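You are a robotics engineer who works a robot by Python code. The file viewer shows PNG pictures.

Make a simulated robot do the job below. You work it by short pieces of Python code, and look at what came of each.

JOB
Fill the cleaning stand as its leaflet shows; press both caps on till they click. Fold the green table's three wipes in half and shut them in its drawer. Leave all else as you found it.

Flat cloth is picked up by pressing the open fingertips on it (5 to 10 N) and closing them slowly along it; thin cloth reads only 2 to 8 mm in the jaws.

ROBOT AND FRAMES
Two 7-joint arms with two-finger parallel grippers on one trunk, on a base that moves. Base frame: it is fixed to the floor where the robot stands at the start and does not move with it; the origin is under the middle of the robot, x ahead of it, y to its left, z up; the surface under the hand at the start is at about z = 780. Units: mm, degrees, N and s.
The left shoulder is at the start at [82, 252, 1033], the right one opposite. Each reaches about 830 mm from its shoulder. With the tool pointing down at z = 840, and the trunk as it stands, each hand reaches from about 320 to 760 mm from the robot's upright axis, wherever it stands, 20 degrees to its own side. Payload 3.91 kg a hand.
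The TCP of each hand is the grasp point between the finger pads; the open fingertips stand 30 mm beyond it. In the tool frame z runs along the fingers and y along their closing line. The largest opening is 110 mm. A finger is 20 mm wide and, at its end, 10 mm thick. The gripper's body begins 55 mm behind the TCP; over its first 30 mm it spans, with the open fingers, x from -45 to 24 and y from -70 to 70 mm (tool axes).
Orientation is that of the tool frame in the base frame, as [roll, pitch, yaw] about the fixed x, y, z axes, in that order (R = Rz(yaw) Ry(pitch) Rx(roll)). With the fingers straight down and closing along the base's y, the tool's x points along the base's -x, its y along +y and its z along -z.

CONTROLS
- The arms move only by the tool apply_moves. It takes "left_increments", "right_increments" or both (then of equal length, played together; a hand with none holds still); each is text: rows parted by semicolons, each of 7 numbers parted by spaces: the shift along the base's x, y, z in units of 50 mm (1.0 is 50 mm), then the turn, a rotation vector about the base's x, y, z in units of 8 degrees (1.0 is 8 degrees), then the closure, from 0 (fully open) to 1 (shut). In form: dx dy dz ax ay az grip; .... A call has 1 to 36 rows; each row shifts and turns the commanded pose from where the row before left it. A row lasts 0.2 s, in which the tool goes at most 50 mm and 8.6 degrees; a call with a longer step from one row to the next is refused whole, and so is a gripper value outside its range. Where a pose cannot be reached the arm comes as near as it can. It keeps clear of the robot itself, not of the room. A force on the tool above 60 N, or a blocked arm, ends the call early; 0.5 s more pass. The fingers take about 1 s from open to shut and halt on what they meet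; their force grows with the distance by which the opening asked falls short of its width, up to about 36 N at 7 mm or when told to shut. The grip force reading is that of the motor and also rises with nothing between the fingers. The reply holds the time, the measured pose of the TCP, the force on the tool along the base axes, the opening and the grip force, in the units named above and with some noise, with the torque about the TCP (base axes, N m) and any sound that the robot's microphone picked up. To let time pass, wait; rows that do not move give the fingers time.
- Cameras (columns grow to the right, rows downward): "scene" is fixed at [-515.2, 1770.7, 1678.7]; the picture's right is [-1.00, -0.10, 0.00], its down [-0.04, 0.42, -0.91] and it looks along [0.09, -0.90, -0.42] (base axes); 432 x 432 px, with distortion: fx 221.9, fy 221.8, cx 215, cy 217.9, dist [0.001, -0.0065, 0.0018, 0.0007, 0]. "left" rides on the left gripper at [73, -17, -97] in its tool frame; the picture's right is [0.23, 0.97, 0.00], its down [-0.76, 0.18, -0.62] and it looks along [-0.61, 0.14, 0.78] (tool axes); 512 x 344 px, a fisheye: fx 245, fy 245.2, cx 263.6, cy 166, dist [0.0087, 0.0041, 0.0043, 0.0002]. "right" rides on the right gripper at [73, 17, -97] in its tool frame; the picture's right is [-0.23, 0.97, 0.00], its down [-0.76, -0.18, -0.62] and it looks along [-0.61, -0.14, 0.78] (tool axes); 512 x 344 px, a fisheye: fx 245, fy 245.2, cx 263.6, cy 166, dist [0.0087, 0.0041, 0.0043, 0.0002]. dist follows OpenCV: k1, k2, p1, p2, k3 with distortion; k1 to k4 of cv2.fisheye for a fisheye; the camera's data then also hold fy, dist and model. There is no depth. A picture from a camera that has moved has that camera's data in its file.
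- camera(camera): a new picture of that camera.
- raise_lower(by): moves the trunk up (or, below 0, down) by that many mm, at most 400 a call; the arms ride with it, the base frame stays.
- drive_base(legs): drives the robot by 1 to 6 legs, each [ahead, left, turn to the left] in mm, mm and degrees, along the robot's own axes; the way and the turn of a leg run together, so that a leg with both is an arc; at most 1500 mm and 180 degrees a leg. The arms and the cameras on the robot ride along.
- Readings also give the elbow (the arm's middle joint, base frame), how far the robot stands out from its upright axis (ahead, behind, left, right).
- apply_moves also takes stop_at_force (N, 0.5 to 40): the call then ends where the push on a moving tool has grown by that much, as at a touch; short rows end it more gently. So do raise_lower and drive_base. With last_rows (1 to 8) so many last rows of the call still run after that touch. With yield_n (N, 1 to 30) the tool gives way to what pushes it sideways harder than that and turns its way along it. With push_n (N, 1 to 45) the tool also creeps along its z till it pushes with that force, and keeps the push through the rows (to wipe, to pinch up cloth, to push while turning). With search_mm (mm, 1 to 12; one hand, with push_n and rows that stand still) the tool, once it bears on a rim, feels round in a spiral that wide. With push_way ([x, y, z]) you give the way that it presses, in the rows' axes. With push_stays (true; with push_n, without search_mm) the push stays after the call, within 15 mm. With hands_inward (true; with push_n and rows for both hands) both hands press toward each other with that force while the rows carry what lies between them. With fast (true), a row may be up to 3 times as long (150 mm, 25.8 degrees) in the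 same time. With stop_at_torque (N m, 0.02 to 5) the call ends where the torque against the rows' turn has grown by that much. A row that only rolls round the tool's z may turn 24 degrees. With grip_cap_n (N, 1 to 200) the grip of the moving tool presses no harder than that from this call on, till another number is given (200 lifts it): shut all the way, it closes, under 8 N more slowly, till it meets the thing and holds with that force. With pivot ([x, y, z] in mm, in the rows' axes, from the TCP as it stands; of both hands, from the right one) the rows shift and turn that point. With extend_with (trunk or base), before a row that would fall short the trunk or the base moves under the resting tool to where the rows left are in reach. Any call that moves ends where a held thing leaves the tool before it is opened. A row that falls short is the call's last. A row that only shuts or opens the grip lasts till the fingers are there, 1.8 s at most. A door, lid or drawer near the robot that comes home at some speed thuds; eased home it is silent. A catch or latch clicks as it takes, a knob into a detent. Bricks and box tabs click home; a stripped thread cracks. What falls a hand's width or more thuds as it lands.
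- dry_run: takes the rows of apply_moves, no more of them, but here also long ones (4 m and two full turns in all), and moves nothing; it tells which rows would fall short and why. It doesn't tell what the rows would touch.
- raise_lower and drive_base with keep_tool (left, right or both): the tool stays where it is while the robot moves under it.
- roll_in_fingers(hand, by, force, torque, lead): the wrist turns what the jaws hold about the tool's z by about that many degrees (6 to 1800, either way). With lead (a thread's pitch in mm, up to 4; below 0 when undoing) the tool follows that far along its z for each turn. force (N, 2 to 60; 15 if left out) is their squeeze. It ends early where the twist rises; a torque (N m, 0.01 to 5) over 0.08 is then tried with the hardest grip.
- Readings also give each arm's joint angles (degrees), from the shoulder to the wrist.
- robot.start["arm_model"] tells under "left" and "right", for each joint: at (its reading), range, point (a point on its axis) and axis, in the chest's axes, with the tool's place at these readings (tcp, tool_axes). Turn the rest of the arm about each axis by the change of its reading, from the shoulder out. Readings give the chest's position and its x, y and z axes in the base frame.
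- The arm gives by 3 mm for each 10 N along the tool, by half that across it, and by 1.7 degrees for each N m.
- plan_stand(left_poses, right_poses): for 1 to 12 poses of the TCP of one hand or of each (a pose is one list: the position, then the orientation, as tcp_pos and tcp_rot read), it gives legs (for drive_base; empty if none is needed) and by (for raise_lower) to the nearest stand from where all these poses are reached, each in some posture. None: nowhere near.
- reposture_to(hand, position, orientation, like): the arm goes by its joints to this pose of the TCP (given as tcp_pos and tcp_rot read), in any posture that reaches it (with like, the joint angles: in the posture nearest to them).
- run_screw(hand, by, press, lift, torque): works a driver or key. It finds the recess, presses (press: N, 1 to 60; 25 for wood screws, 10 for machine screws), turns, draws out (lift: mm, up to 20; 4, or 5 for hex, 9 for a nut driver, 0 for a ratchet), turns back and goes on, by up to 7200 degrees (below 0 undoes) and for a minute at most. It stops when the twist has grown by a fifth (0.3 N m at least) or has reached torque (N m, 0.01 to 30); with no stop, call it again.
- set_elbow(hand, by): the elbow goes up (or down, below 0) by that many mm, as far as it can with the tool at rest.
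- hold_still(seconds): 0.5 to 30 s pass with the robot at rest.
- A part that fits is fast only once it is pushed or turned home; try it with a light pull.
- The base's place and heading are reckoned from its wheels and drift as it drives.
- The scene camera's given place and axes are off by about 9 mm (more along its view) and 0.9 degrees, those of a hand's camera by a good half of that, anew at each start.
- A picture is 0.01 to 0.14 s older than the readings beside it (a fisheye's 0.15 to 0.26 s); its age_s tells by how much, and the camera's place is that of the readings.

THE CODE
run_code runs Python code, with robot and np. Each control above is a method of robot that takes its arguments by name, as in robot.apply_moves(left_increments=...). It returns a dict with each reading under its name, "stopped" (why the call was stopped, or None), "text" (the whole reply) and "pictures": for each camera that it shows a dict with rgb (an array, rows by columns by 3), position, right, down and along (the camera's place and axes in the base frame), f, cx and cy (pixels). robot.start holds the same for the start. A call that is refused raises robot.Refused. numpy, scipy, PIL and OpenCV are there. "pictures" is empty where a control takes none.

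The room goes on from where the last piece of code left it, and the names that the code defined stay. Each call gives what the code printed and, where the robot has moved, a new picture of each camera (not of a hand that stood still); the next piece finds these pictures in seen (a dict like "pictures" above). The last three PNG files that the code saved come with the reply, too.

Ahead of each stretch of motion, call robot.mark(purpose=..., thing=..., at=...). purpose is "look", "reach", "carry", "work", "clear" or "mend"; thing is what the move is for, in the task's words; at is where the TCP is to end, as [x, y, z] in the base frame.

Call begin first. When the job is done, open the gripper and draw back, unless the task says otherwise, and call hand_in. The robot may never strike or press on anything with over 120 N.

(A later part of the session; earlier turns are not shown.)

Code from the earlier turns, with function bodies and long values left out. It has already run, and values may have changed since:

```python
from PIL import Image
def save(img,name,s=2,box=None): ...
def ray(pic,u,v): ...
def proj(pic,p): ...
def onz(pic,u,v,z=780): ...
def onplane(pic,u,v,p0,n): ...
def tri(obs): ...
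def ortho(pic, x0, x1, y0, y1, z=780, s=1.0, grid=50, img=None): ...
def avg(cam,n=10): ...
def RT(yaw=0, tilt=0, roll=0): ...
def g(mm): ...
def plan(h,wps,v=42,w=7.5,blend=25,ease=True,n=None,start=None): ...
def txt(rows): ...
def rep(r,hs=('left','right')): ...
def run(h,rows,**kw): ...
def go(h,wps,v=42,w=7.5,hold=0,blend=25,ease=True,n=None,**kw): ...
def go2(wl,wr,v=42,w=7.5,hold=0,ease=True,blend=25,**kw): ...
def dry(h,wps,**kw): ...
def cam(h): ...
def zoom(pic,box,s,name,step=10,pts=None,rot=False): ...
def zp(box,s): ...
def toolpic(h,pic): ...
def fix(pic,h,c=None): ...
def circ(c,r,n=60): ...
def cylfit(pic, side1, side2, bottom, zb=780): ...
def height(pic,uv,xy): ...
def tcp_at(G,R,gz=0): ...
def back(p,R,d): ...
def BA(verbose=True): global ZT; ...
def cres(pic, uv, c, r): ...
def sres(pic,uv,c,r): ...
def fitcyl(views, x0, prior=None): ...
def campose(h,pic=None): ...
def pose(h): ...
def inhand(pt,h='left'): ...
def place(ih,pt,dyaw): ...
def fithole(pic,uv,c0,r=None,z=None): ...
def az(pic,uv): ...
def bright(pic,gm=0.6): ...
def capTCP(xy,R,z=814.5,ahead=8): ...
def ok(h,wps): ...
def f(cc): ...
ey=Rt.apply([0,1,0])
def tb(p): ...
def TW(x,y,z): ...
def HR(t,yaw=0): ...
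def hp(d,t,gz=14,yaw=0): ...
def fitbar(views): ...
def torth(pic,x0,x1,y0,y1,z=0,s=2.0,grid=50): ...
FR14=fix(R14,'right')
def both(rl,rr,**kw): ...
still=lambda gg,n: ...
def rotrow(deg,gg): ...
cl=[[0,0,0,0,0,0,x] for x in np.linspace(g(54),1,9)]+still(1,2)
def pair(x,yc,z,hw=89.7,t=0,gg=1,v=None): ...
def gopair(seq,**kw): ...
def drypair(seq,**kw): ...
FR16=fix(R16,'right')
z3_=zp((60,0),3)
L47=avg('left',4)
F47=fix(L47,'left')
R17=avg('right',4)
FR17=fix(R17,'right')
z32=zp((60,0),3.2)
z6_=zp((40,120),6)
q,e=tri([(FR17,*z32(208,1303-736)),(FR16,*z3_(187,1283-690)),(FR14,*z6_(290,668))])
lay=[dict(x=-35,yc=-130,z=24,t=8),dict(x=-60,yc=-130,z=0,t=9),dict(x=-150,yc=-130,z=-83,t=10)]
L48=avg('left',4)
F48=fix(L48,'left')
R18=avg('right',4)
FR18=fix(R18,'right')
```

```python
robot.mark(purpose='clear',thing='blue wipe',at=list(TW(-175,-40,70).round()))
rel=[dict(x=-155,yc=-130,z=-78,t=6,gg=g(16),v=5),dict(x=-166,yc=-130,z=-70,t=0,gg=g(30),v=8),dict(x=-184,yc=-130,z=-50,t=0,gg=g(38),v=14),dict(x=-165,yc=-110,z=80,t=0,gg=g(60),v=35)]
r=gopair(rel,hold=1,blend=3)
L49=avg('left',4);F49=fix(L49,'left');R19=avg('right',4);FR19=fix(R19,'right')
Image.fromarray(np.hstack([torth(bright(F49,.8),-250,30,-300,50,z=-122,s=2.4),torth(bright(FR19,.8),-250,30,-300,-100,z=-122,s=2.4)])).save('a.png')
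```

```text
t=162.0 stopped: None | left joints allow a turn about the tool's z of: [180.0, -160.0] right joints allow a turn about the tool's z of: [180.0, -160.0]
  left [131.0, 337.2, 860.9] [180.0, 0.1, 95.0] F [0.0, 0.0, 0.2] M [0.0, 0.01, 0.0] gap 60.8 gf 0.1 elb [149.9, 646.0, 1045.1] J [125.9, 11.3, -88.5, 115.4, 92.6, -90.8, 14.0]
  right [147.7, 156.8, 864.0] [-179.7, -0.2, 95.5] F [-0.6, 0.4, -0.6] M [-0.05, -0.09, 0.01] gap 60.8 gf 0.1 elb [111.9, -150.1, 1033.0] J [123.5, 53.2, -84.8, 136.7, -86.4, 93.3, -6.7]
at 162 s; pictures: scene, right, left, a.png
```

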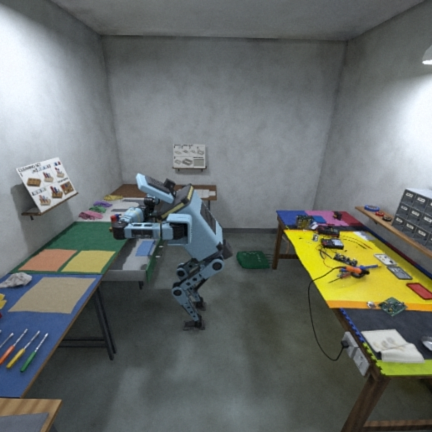

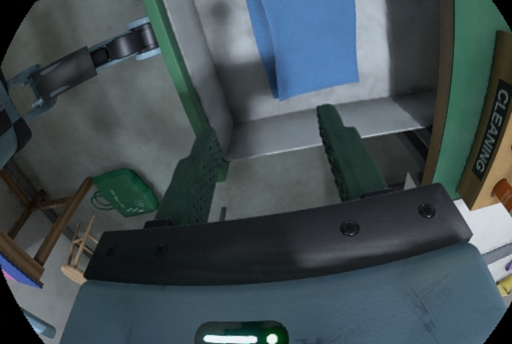

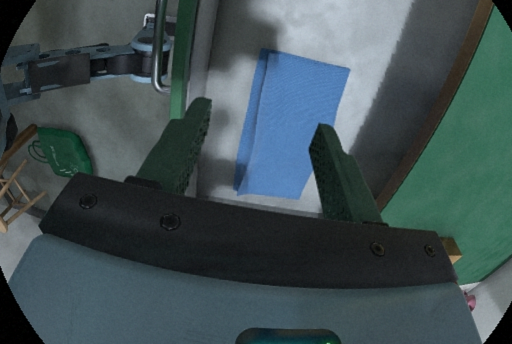

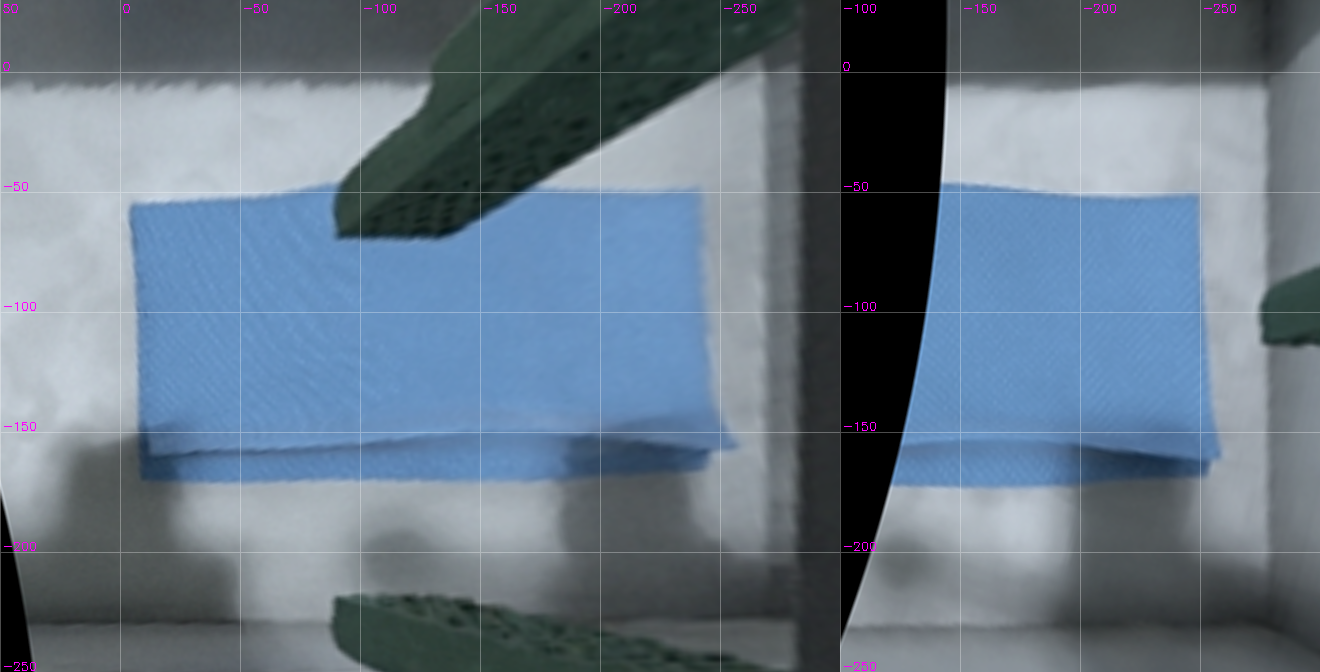

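```python
robot.mark(purpose='reach',thing='yellow wipe',at=list(TW(152,326,31).round()))
r=rep(robot.drive_base(legs=[[37,197,0]]))
print(r['robot x, y, heading'],tb([*r['robot x, y, heading'][:2],0]))
assert drypair([dict(x=152,yc=236,z=75,gg=g(60)),dict(x=152,yc=236,z=30,gg=g(60))])
r=gopair([dict(x=152,yc=236,z=75,gg=g(60))],hold=1)
L50=avg('left',4);F50=fix(L50,'left');R20=avg('right',4);FR20=fix(R20,'right')
Image.fromarray(np.hstack([torth(bright(F50,.8),-20,420,200,420,s=2.3),torth(bright(FR20,.8),-20,420,60,240,z=2,s=2.3)])).save('a.png')
print(tb(pose('left')[0]),tb(pose('right')[0]))
```

```text
t=164.2 stopped: None | 
  left [151.1, 536.9, 861.0] [180.0, 0.2, 95.2] F [0.2, 0.5, 0.3] M [-0.05, 0.04, 0.0] gap 60.8 gf 0.0 elb [169.0, 843.9, 1044.1] J [125.9, 11.3, -88.5, 115.4, 92.6, -90.8, 14.0]
  right [168.0, 356.4, 864.1] [-179.7, -0.1, 95.6] F [-0.6, 0.5, -0.1] M [-0.05, -0.08, 0.0] gap 60.8 gf 0.0 elb [132.9, 49.0, 1033.0] J [123.5, 53.2, -84.9, 136.7, -86.4, 93.3, -6.7]
[-215.5, 520.5, 5.2] [-493.60470149  194.92793198 -781.        ]
10 every row is in reach
t=166.4 stopped: None | left joints allow a turn about the tool's z of: [120.0, -210.0] right joints allow a turn about the tool's z of: [210.0, -120.0]
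  left [415.3, 709.1, 855.5] [-179.7, 0.2, 95.1] F [0.0, 0.0, 0.1] M [0.0, 0.01, 0.01] gap 60.8 gf 0.2 elb [160.0, 880.9, 1035.9] J [124.6, 18.0, -88.6, 62.5, 90.1, -91.8, -45.7]
  right [431.6, 529.3, 858.4] [-179.5, 0.0, 95.6] F [-0.4, 0.7, -0.2] M [-0.08, -0.05, 0.0] gap 60.8 gf 0.2 elb [221.0, 306.0, 1034.9] J [124.1, 5.1, -86.7, 52.0, -91.6, 93.0, -43.5]
[153.37936387 324.12343506  74.6912604 ] [151.15248208 145.15256346  76.81239237]
at 166 s; pictures: scene, right, left, a.png
```

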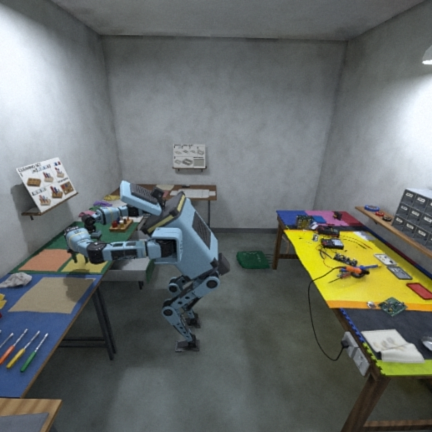

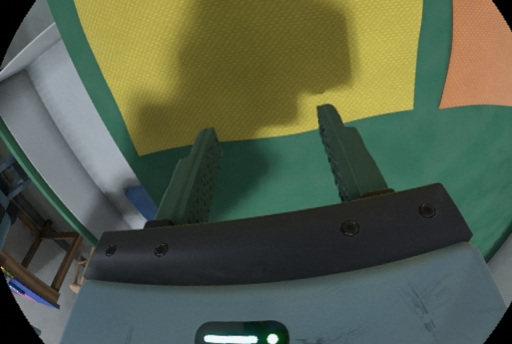

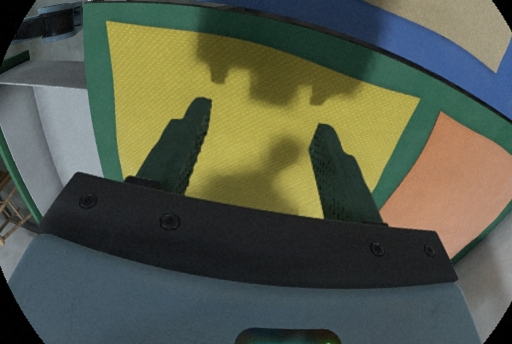

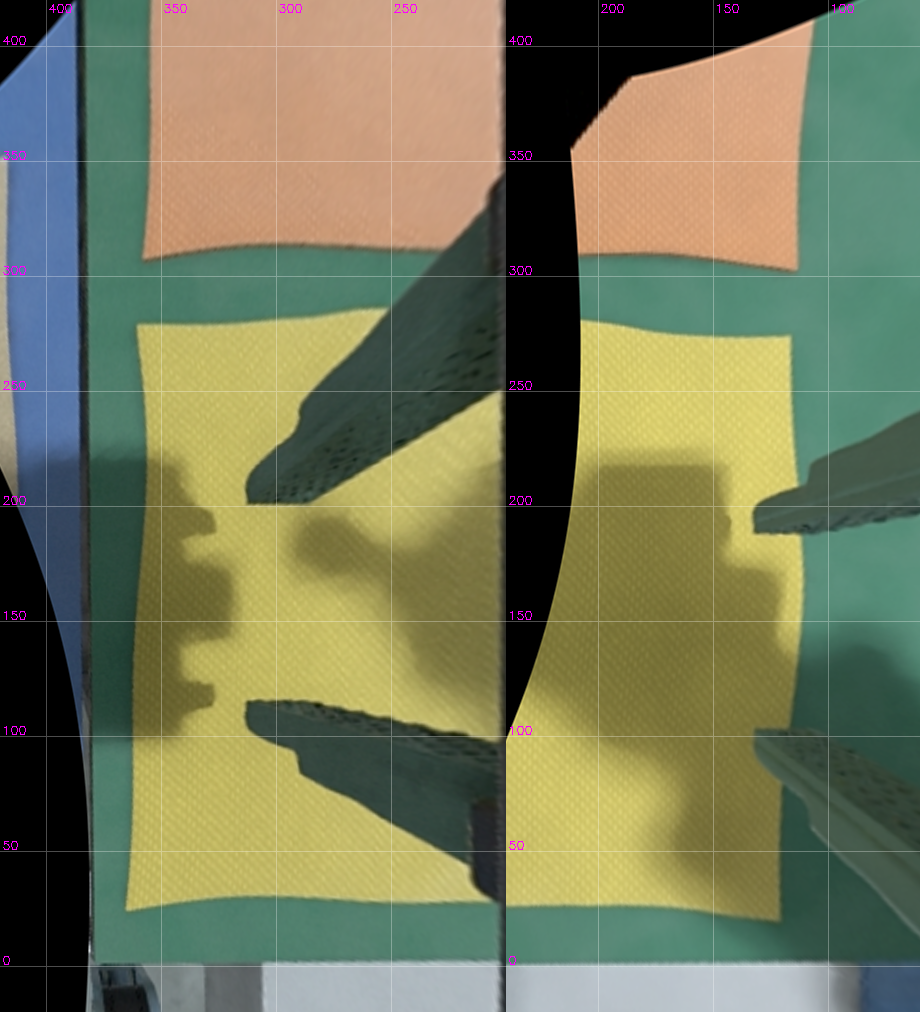

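```python
r=go2([(TW(154,331,36),HR(-0.2),g(60))],[(TW(149,141,38),HR(-0.8),g(60))],v=20)
robot.mark(purpose='work',thing='yellow wipe',at=list(TW(154,331,31).round()))
r=both(still(g(60),5),still(g(60),5),push_n=7)
print(tb(pose('left')[0]),tb(pose('right')[0]))
```

```text
t=167.5 stopped: None | left joints allow a turn about the tool's z of: [120.0, -210.0] right joints allow a turn about the tool's z of: [210.0, -130.0]
  left [415.7, 716.7, 817.2] [-179.7, -0.3, 95.7] F [0.0, 0.1, 0.2] M [-0.02, 0.0, 0.02] gap 60.8 gf 0.0 elb [157.9, 885.0, 1016.0] J [121.1, 18.6, -89.3, 62.5, 87.7, -88.9, -45.6]
  right [429.6, 524.8, 819.0] [-179.1, 0.1, 95.0] F [-0.6, 0.3, -0.4] M [-0.04, -0.07, 0.01] gap 60.8 gf 0.1 elb [220.9, 301.1, 1014.0] J [120.8, 6.0, -88.0, 53.1, -92.9, 90.1, -42.8]
t=168.8 stopped: None | left joints allow a turn about the tool's z of: [120.0, -220.0] right joints allow a turn about the tool's z of: [210.0, -130.0]
  left [414.9, 716.7, 812.3] [-179.9, -0.3, 95.6] F [-0.8, 0.5, 8.0] M [0.0, 0.12, 0.0] gap 57.6 gf 2.5 elb [157.9, 885.2, 1012.9] J [120.5, 18.7, -89.3, 62.6, 87.1, -88.4, -45.6]
  right [429.4, 524.7, 814.1] [-179.5, 0.1, 95.0] F [1.1, 0.5, 7.4] M [-0.1, -0.01, 0.02] gap 59.2 gf 0.0 elb [221.0, 300.0, 1010.9] J [120.3, 6.2, -88.2, 53.3, -93.5, 89.3, -42.6]
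[153.38920792 331.50434159  31.22363974] [148.67827162 140.57220166  32.75742984]
at 169 s; pictures: scene, right, left
```

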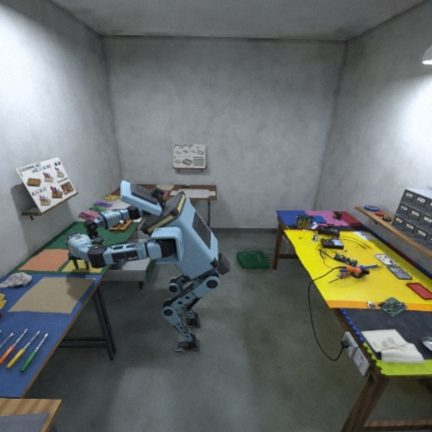

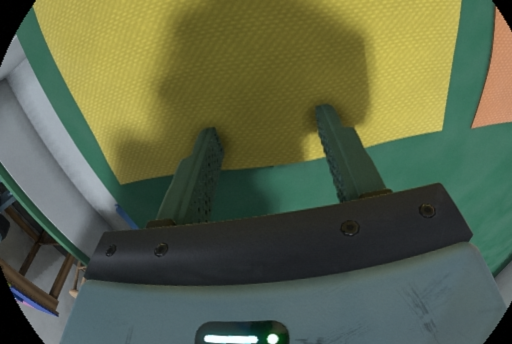

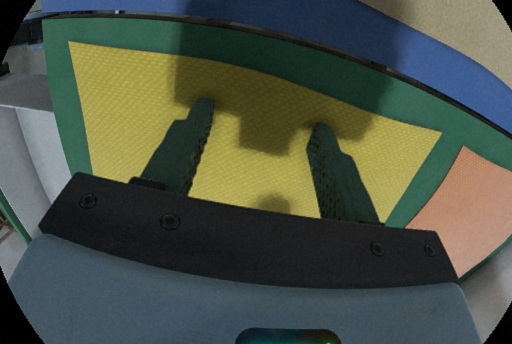

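```python
r=both(cl,cl,push_n=7)
L51=avg('left',3);F51=fix(L51,'left');R21=avg('right',3);FR21=fix(R21,'right')
Image.fromarray(np.hstack([torth(bright(F51,.8),-20,320,220,420,s=2.5),torth(bright(FR21,.8),-20,320,60,240,z=2,s=2.5)])).save('a.png')
```

```text
t=177.6 stopped: None | left joints allow a turn about the tool's z of: [120.0, -220.0] right joints allow a turn about the tool's z of: [210.0, -130.0]
  left [414.8, 716.1, 812.2] [179.9, -0.1, 95.3] F [0.3, -0.9, 7.4] M [-0.03, 0.05, 0.0] gap 2.8 gf 32.8 elb [158.0, 886.0, 1012.0] J [120.4, 18.8, -89.0, 62.9, 87.0, -88.3, -45.7]
  right [428.9, 525.2, 814.2] [-179.6, -0.1, 95.2] F [-0.1, 1.9, 7.0] M [-0.06, -0.05, 0.0] gap 5.6 gf 5.3 elb [220.9, 299.0, 1010.9] J [120.3, 6.3, -88.2, 53.7, -93.5, 89.2, -42.6]
at 178 s; pictures: scene, right, left, a.png
```

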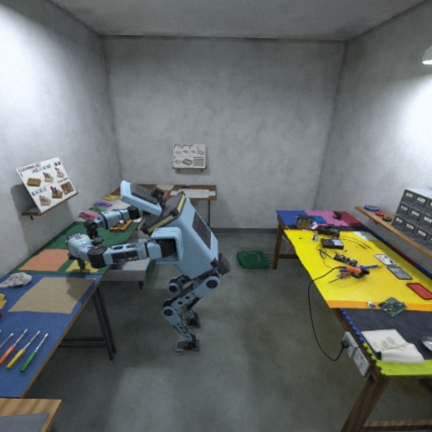

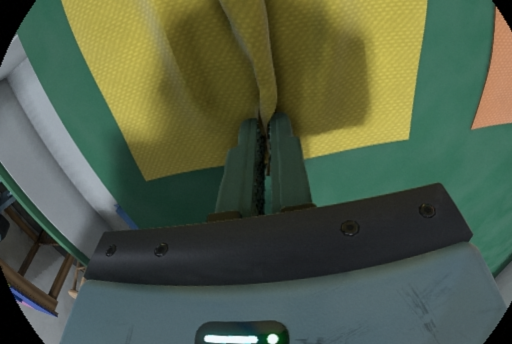

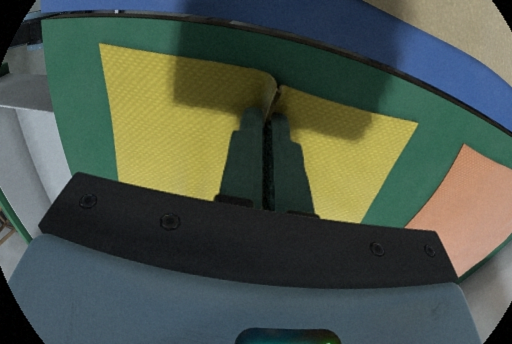

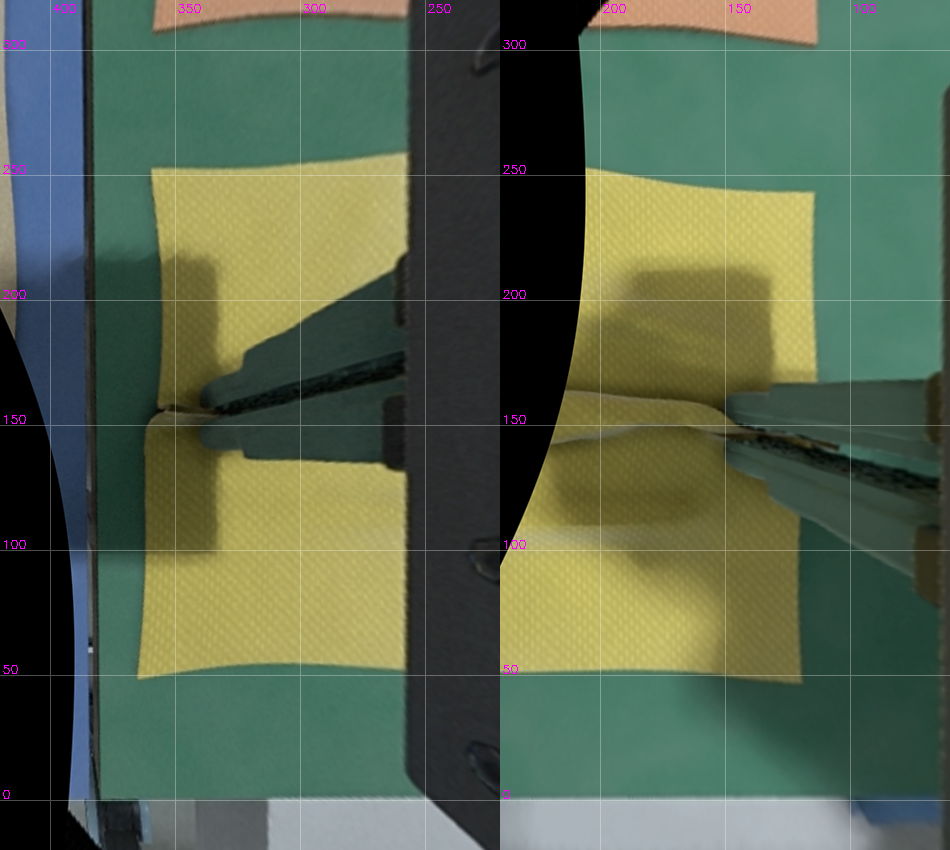

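```python
r=both(still(1,3),still(1,3))
print(r['text'])
```

```text
t=178.3 stopped: None | left joints allow a turn about the tool's z of: [120.0, -220.0] right joints allow a turn about the tool's z of: [210.0, -130.0]
  left [414.8, 716.1, 812.2] [179.9, -0.1, 95.3] F [0.2, -0.9, 7.4] M [-0.03, 0.03, 0.0] gap 2.8 gf 32.5 elb [158.0, 886.0, 1012.0] J [120.4, 18.8, -89.0, 62.9, 87.0, -88.3, -45.7]
  right [428.9, 525.2, 814.2] [-179.6, -0.1, 95.2] F [-0.1, 1.9, 7.1] M [-0.06, -0.05, 0.0] gap 5.6 gf 5.6 elb [220.9, 299.0, 1010.9] J [120.3, 6.3, -88.2, 53.7, -93.5, 89.2, -42.6]
clock: 178.3
left_tcp_pos: [414.8, 716.1, 812.2]
left_tcp_rot: [179.9, -0.1, 95.3]
left_contact_force: [0.2, -0.9, 7.4]
left_mean force: [0.2, -0.87, 7.37]
left_moment: [-0.03, 0.03, 0.0]
left_finger_gap: 2.8
left_grasp_force: 32.5
left_joint angles: [120.4, 18.8, -89.0, 62.9, 87.0, -88.3, -45.7]
left_elbow: [158.0, 886.0, 1012.0]
right_tcp_pos: [428.9, 525.2, 814.2]
right_tcp_rot: [-179.6, -0.1, 95.2]
right_contact_force: [-0.1, 1.9, 7.1]
right_mean force: [-0.17, 1.94, 7.04]
right_moment: [-0.06, -0.05, 0.0]
right_finger_gap: 5.6
right_grasp_force: 5.6
right_joint angles: [120.3, 6.3, -88.2, 53.7, -93.5, 89.2, -42.6]
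right_elbow: [220.9, 299.0, 1010.9]
left joints allow a turn about the tool's z of: [120.0, -220.0]
right joints allow a turn about the tool's z of: [210.0, -130.0]
trunk travel left (down, up): [-293.0, 221.0]
robot x, y, heading: [-215.5, 515.6, 5.3]
stands out: [700.0, 320.0, 400.0, 320.0]
chest position: [-152.5, 525.0, 1043.5]
chest axes: [[0.8263, 0.0756, -0.5581], [-0.0911, 0.9958, 0.0], [0.5558, 0.0508, 0.8298]]
at 178 s; pictures: scene
```

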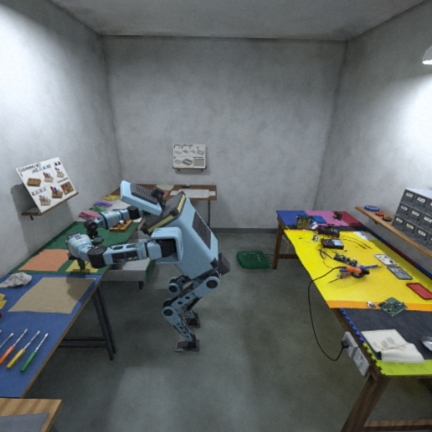

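```python
robot.mark(purpose='mend',thing='yellow wipe',at=list(pose('right')[0].round()))
r=run('right',[[0,0,0,0,0,0,g(15)],[0,0,0,0,0,0,1],[0,0,0,0,0,0,1]],push_n=7)
R22=avg('right',3);FR22=fix(R22,'right')
Image.fromarray(torth(bright(FR22,.8),-20,320,60,240,z=2,s=2.5)).save('a.png')
```

```text
t=184.1 stopped: None | right joints allow a turn about the tool's z of: [210.0, -130.0]
  right [428.8, 525.1, 814.2] [-179.6, 0.0, 95.0] F [0.2, 1.5, 7.2] M [-0.03, -0.07, -0.01] gap 5.6 gf 4.7 elb [221.1, 299.9, 1011.1] J [120.3, 6.3, -88.2, 53.6, -93.5, 89.2, -42.4]
at 184 s; pictures: scene, a.png
```

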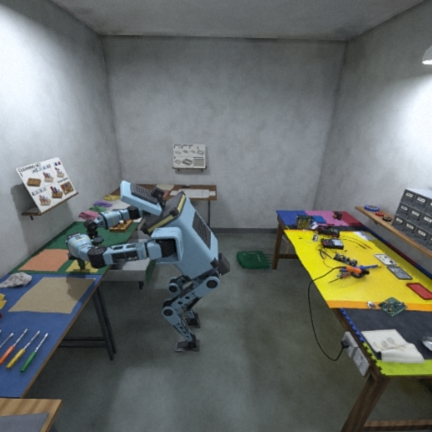

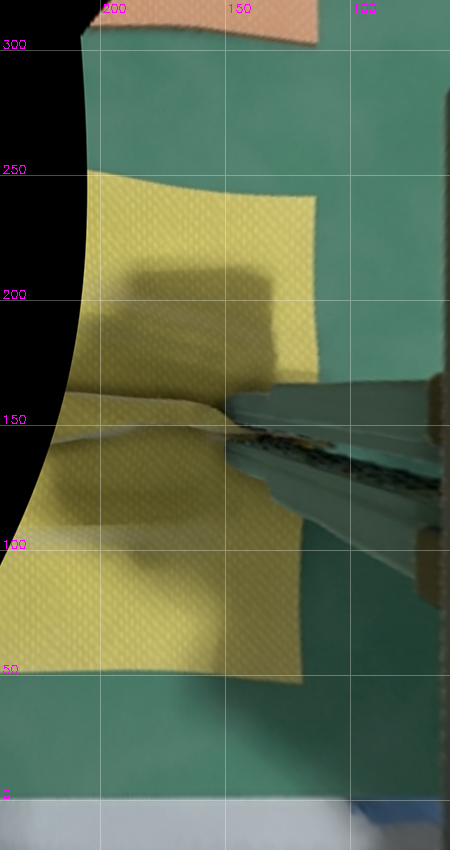

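```python
robot.mark(purpose='work',thing='yellow wipe',at=list(TW(95,331,150).round()))
r=gopair([dict(x=140,yc=236,z=80,hw=95.5,v=16)])
L52=avg('left',2);R23=avg('right',2)
Image.fromarray(np.vstack([zoom(bright(L52,.7),(60,0,460,230),3,None,step=20),zoom(bright(R23,.7),(60,0,460,230),3,None,step=20)])).save('a.png')
```

```text
t=185.6 stopped: None | left joints allow a turn about the tool's z of: [120.0, -210.0] right joints allow a turn about the tool's z of: [210.0, -130.0]
  left [402.8, 715.2, 857.6] [-179.9, 0.0, 95.4] F [0.4, -2.1, 0.1] M [-0.12, 0.01, 0.0] gap 2.8 gf 33.2 elb [153.9, 897.0, 1032.0] J [123.7, 20.9, -86.5, 67.9, 88.6, -93.1, -42.9]
  right [420.2, 523.3, 859.6] [-179.5, -0.1, 95.0] F [-0.2, 2.8, -0.4] M [0.05, 0.0, 0.0] gap 2.8 gf 36.4 elb [222.0, 289.0, 1034.1] J [124.0, 8.1, -86.4, 58.1, -91.4, 93.4, -39.8]
at 186 s; pictures: scene, right, left, a.png
```

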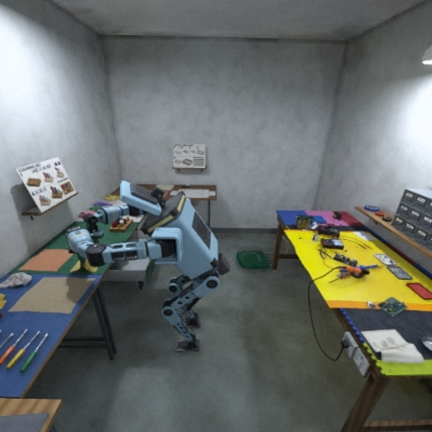

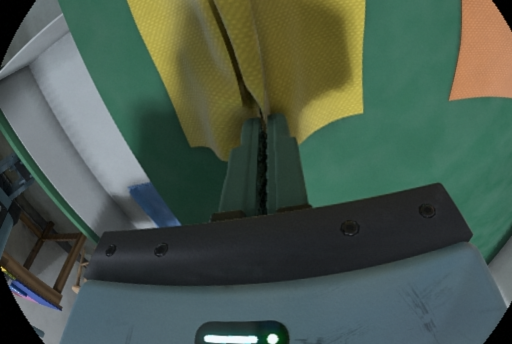

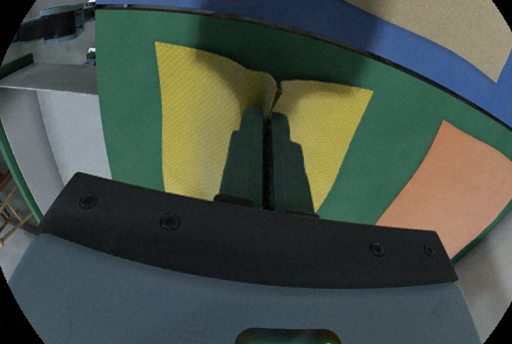

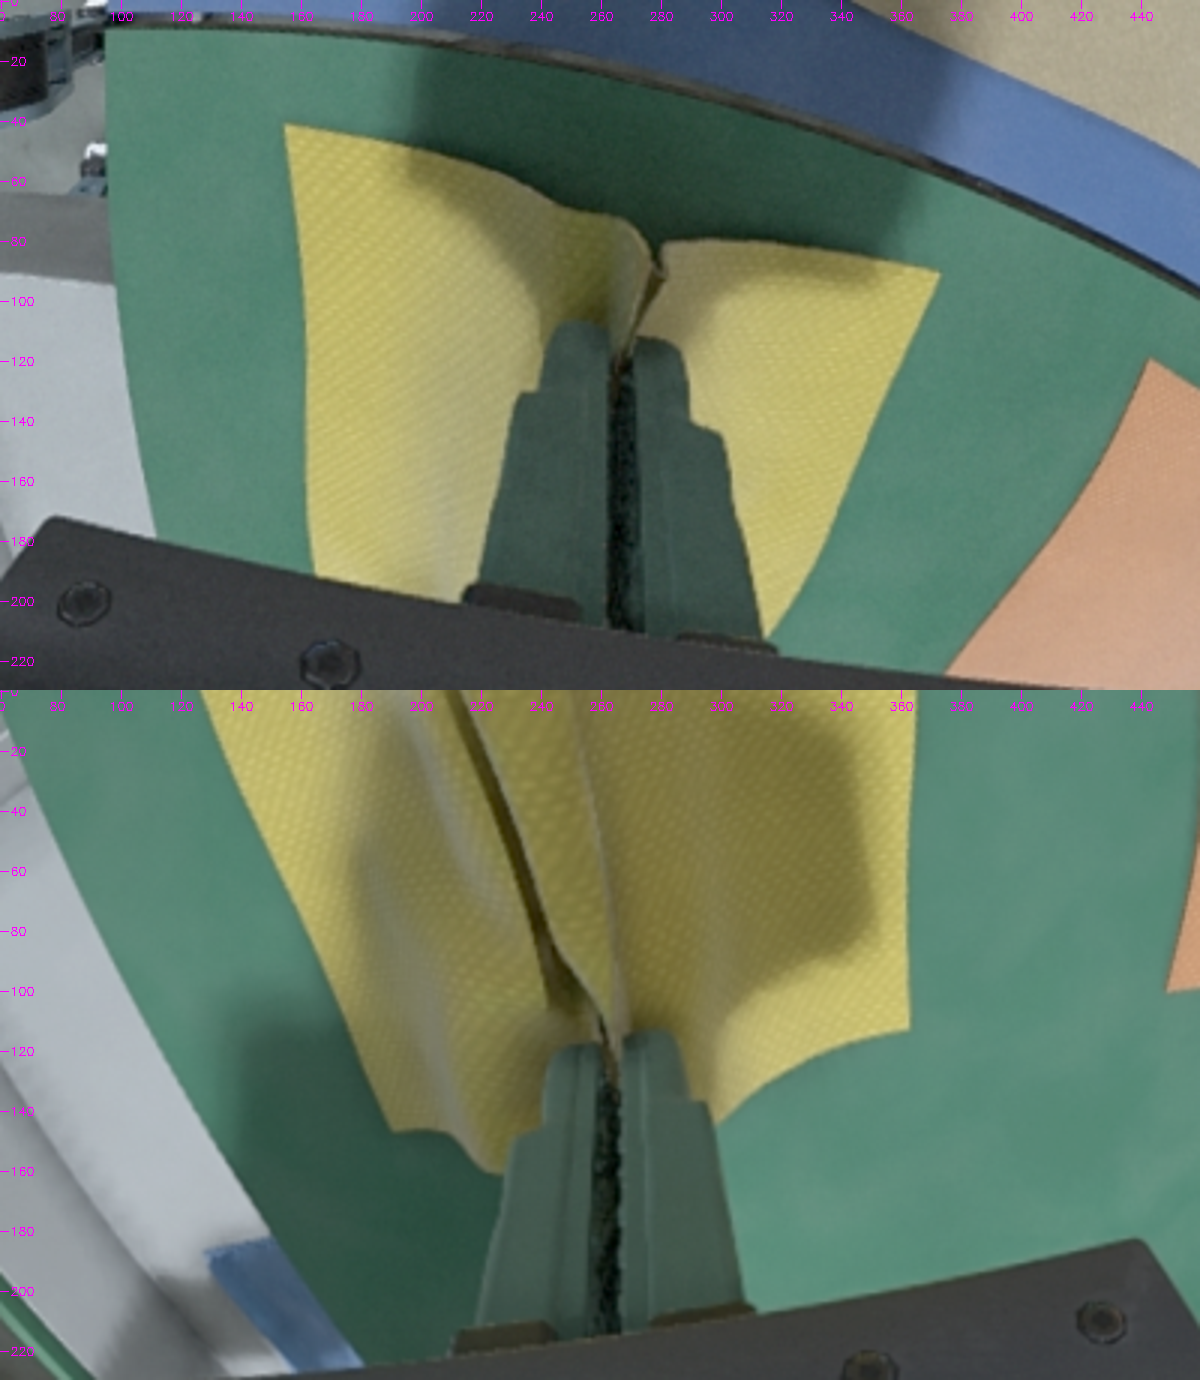

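```python
HW=94.7
car=[dict(x=105,yc=236,z=150,hw=HW),dict(x=-10,yc=190,z=150,hw=HW),dict(x=-38,yc=135,z=115,hw=HW),dict(x=-38,yc=133,z=50,hw=HW,t=5)]
lay=[dict(x=-35,yc=133,z=24,t=8,hw=HW),dict(x=-60,yc=133,z=0,t=9,hw=HW),dict(x=-150,yc=133,z=-83,t=10,hw=HW)]
assert drypair(car+lay+[dict(x=-184,yc=133,z=-50,t=0,hw=HW),dict(x=-160,yc=150,z=80,t=0,hw=HW)])
robot.mark(purpose='carry',thing='yellow wipe',at=list(TW(-149,228,-83).round()))
r=gopair(car,v=28,hold=2)
L53=avg('left',3);F53=fix(L53,'left');R24=avg('right',3);FR24=fix(R24,'right')
Image.fromarray(np.vstack([zoom(bright(F53,.8),(60,0,460,230),3,None,step=20),zoom(bright(FR24,.8),(60,0,460,230),3,None,step=20)])).save('a.png')
print(tb(pose('left')[0]),tb(pose('right')[0]))
```

```text
19 every row is in reach
t=189.0 stopped: None | left joints allow a turn about the tool's z of: [170.0, -180.0] right joints allow a turn about the tool's z of: [180.0, -160.0]
  left [235.1, 596.6, 830.7] [175.5, 0.1, 95.4] F [0.5, -1.0, 0.6] M [-0.06, 0.09, 0.01] gap 2.8 gf 32.6 elb [154.0, 896.9, 1021.9] J [122.2, 20.8, -90.1, 109.3, 83.6, -89.6, -1.3]
  right [251.9, 405.7, 833.3] [175.1, 0.3, 95.4] F [-0.6, 1.8, -0.3] M [-0.05, -0.04, 0.0] gap 2.8 gf 35.9 elb [172.9, 103.2, 1012.1] J [119.2, 41.5, -86.2, 120.3, -97.6, 91.6, -11.7]
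[-36.94239048 228.12807335  50.18893418] [-38.88964197  38.46821503  52.13248353]
at 190 s; pictures: scene, right, left, a.png
```

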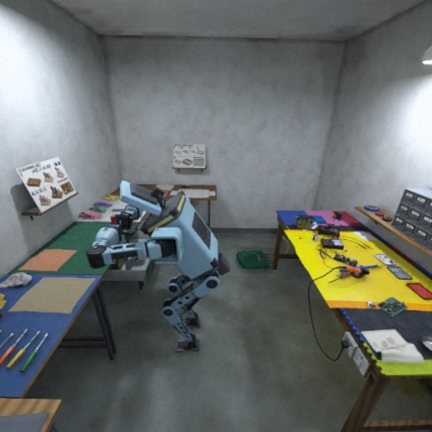

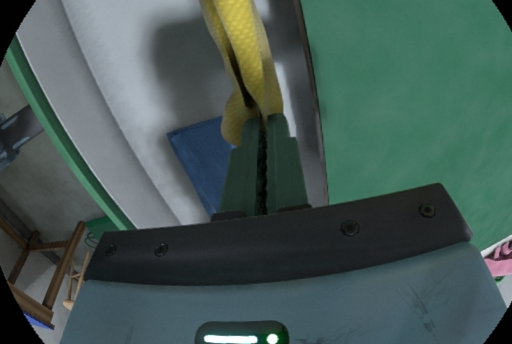

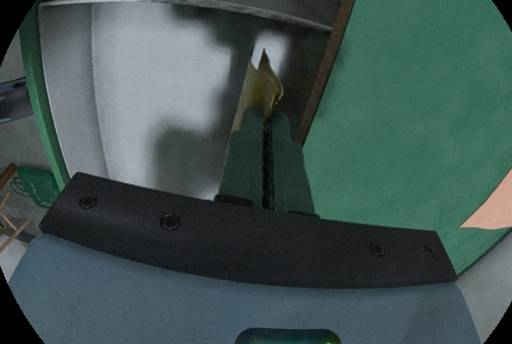

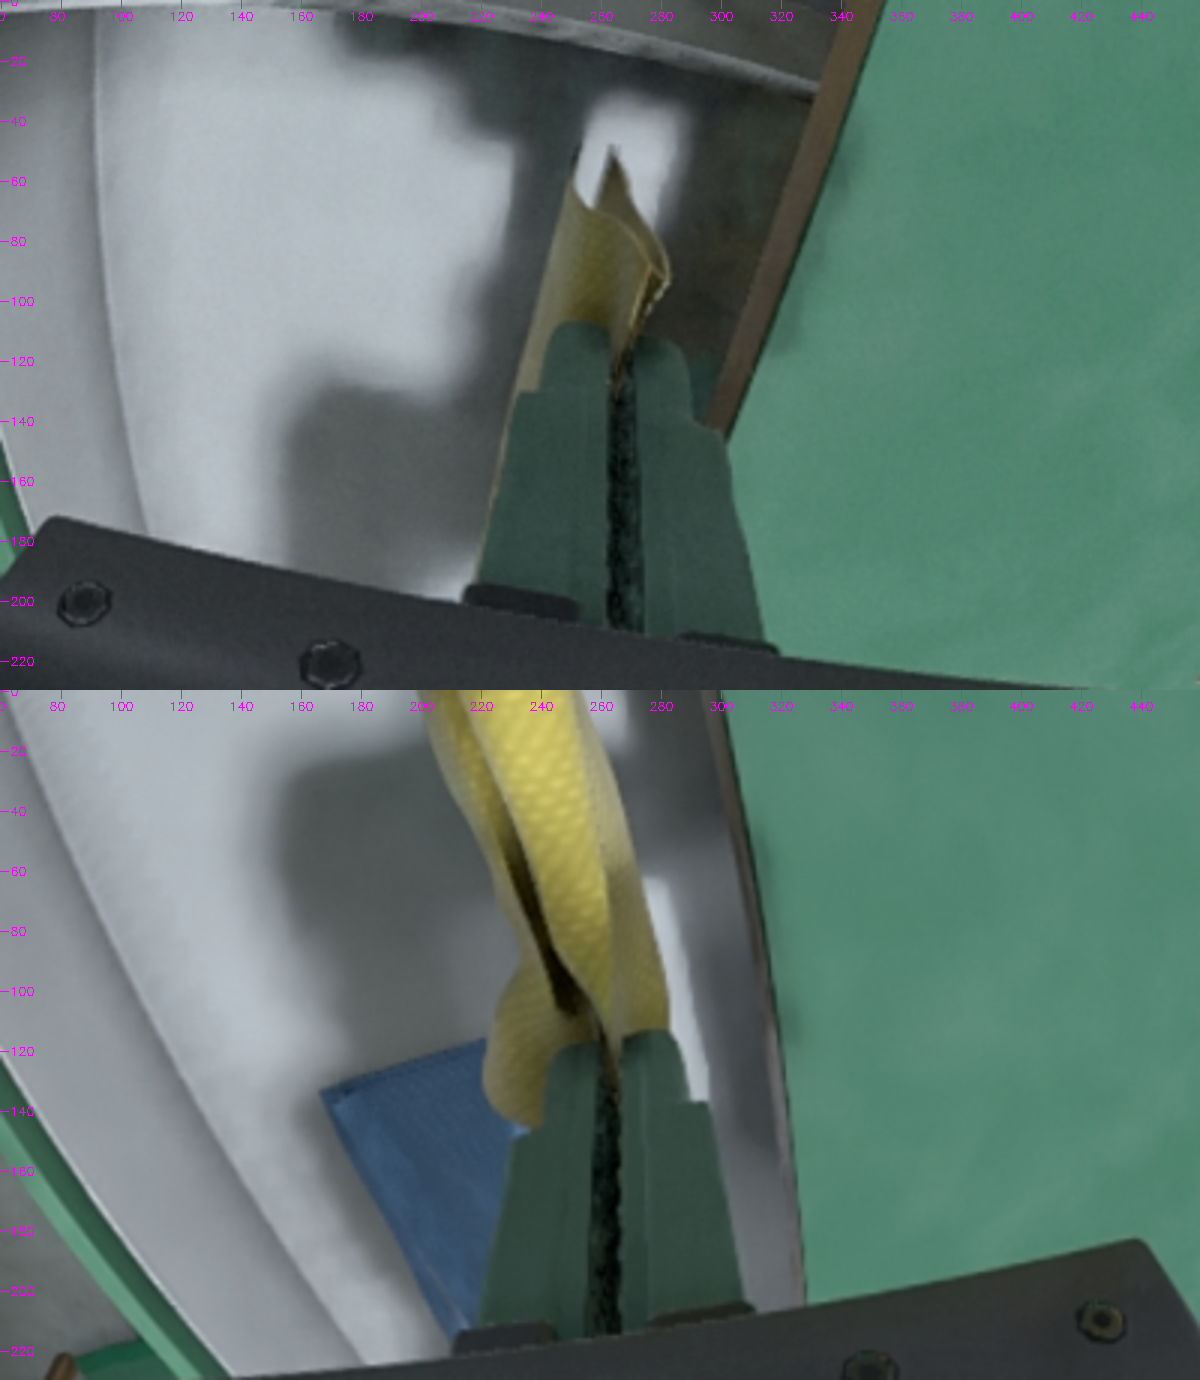

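```python
lay=[dict(x=-34,yc=133,z=20,t=8,hw=HW),dict(x=-64,yc=133,z=-3,t=9,hw=HW),dict(x=-150,yc=133,z=-82,t=10,hw=HW)]
r=gopair(lay,v=14,hold=2)
L54=avg('left',4);F54=fix(L54,'left');R25=avg('right',4);FR25=fix(R25,'right')
Image.fromarray(np.vstack([zoom(bright(F54,.7),(60,0,460,230),3.2,None,step=20),zoom(bright(FR25,.7),(60,0,460,230),3.2,None,step=20)])).save('a.png')
print(tb(pose('left')[0]),tb(pose('right')[0]))
```

```text
t=193.9 stopped: None | left joints allow a turn about the tool's z of: [220.0, -180.0] right joints allow a turn about the tool's z of: [190.0, -210.0]
  left [123.0, 586.0, 698.8] [170.1, -0.2, 95.3] F [0.8, -1.2, 0.7] M [-0.08, 0.15, 0.0] gap 2.8 gf 32.8 elb [146.0, 881.0, 939.9] J [108.8, 18.0, -106.0, 125.2, 56.9, -85.9, 21.9]
  right [140.5, 395.1, 702.1] [170.4, 0.3, 95.3] F [-0.6, 1.9, -0.2] M [-0.01, -0.02, 0.0] gap 2.8 gf 36.5 elb [146.2, 90.0, 929.8] J [101.8, 43.8, -100.3, 137.6, -129.4, 86.7, 7.2]
[-149.30473247  228.36102016  -81.64113438] [-151.00491864   38.45088126  -79.37900141]
at 194 s; pictures: scene, right, left, a.png
```

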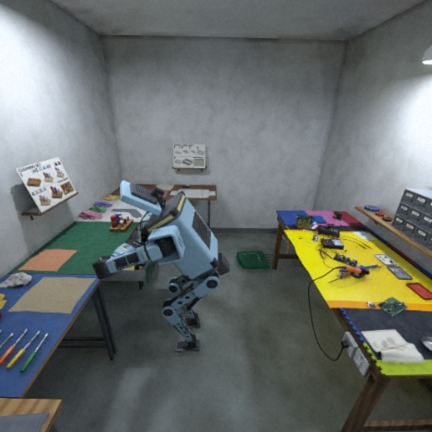

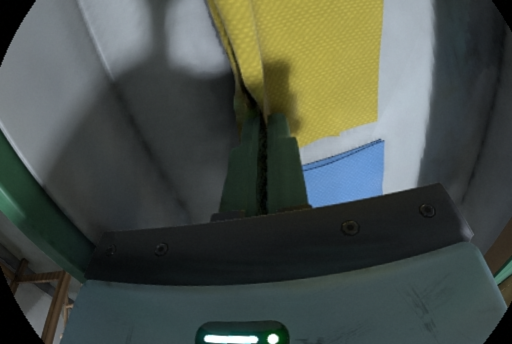

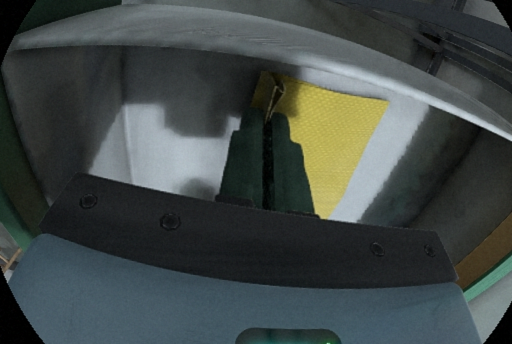

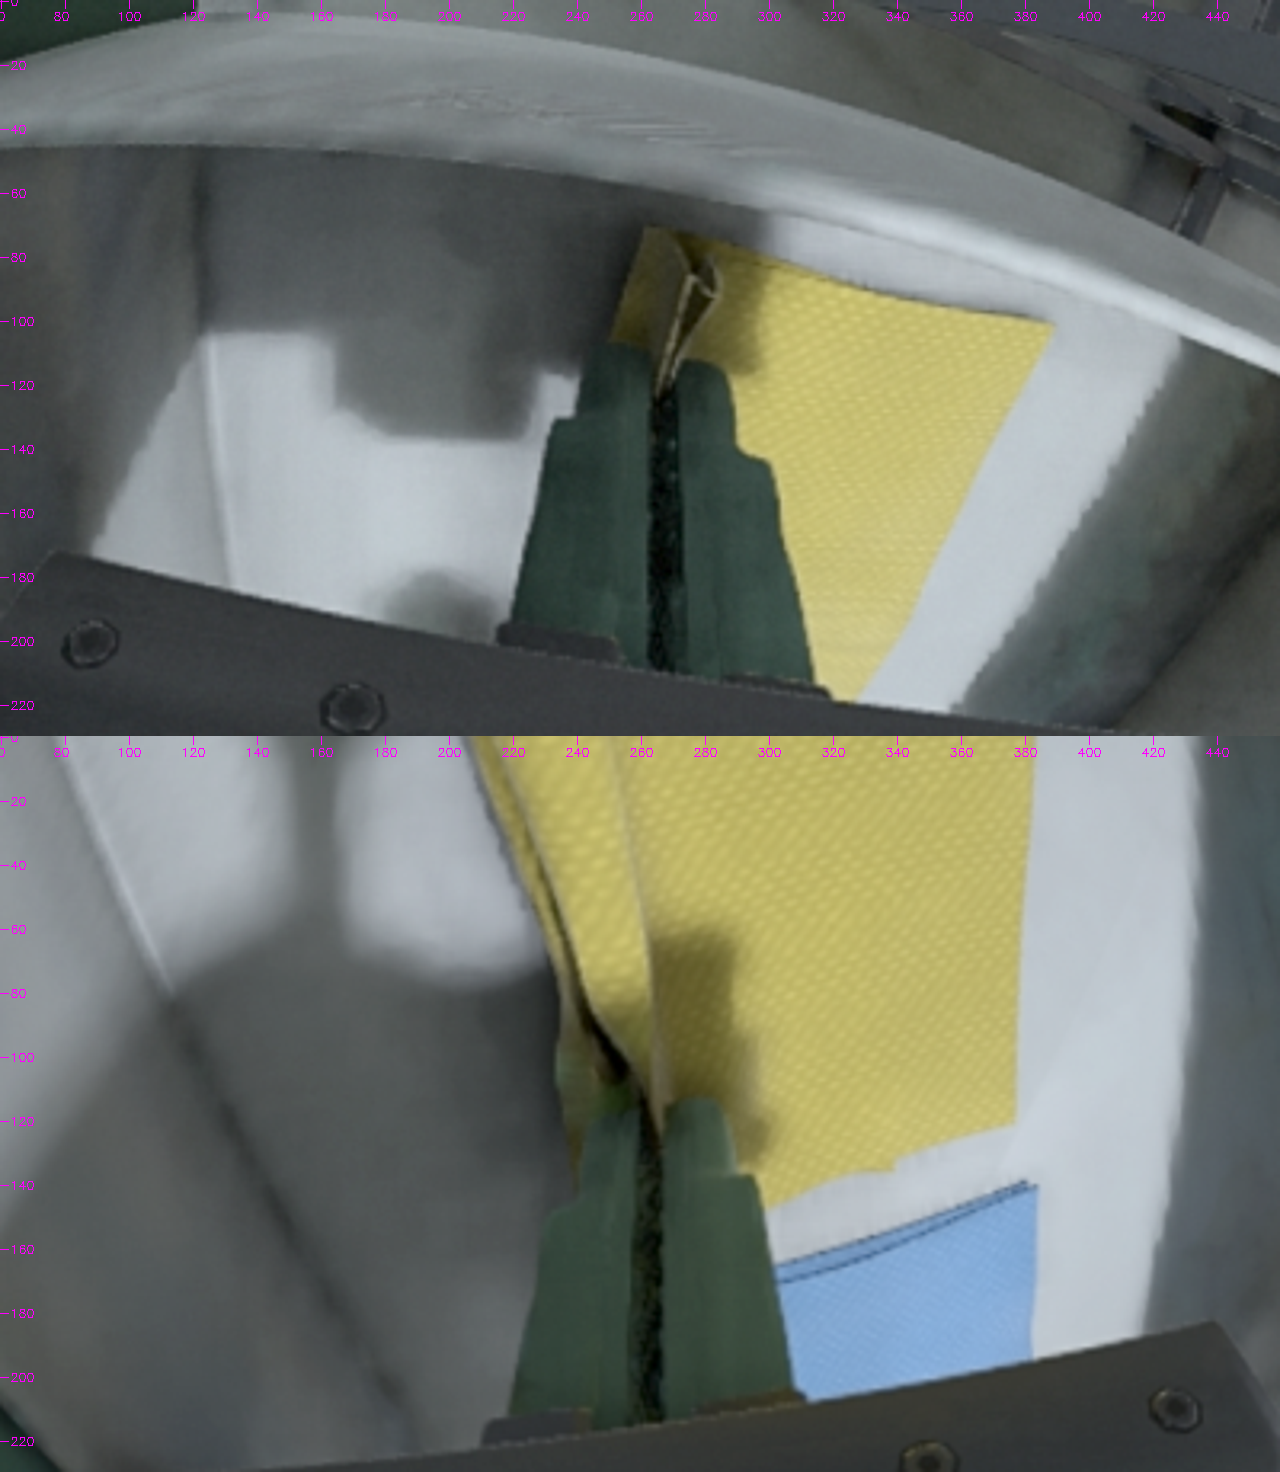

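```python
L54=avg('left',10);F54=fix(L54,'left');R25=avg('right',10);FR25=fix(R25,'right')
zoom(bright(F54,.7),(240,55,400,135),9,'a.png');zoom(bright(FR25,.7),(215,80,395,170),8,'b.png')
for uv in ((338,135),(377,120)): print(tb(onz(FR25,*uv,781-121)).round())
for uv in ((388,101),(261,71)): print(tb(onz(F54,*uv,781-123)).round())
```

```text
[ -95.   11. -121.]
[ -62.   14. -121.]
[ -54.  257. -123.]
[-150.  257. -123.]
at 194 s; pictures: a.png, b.png
```

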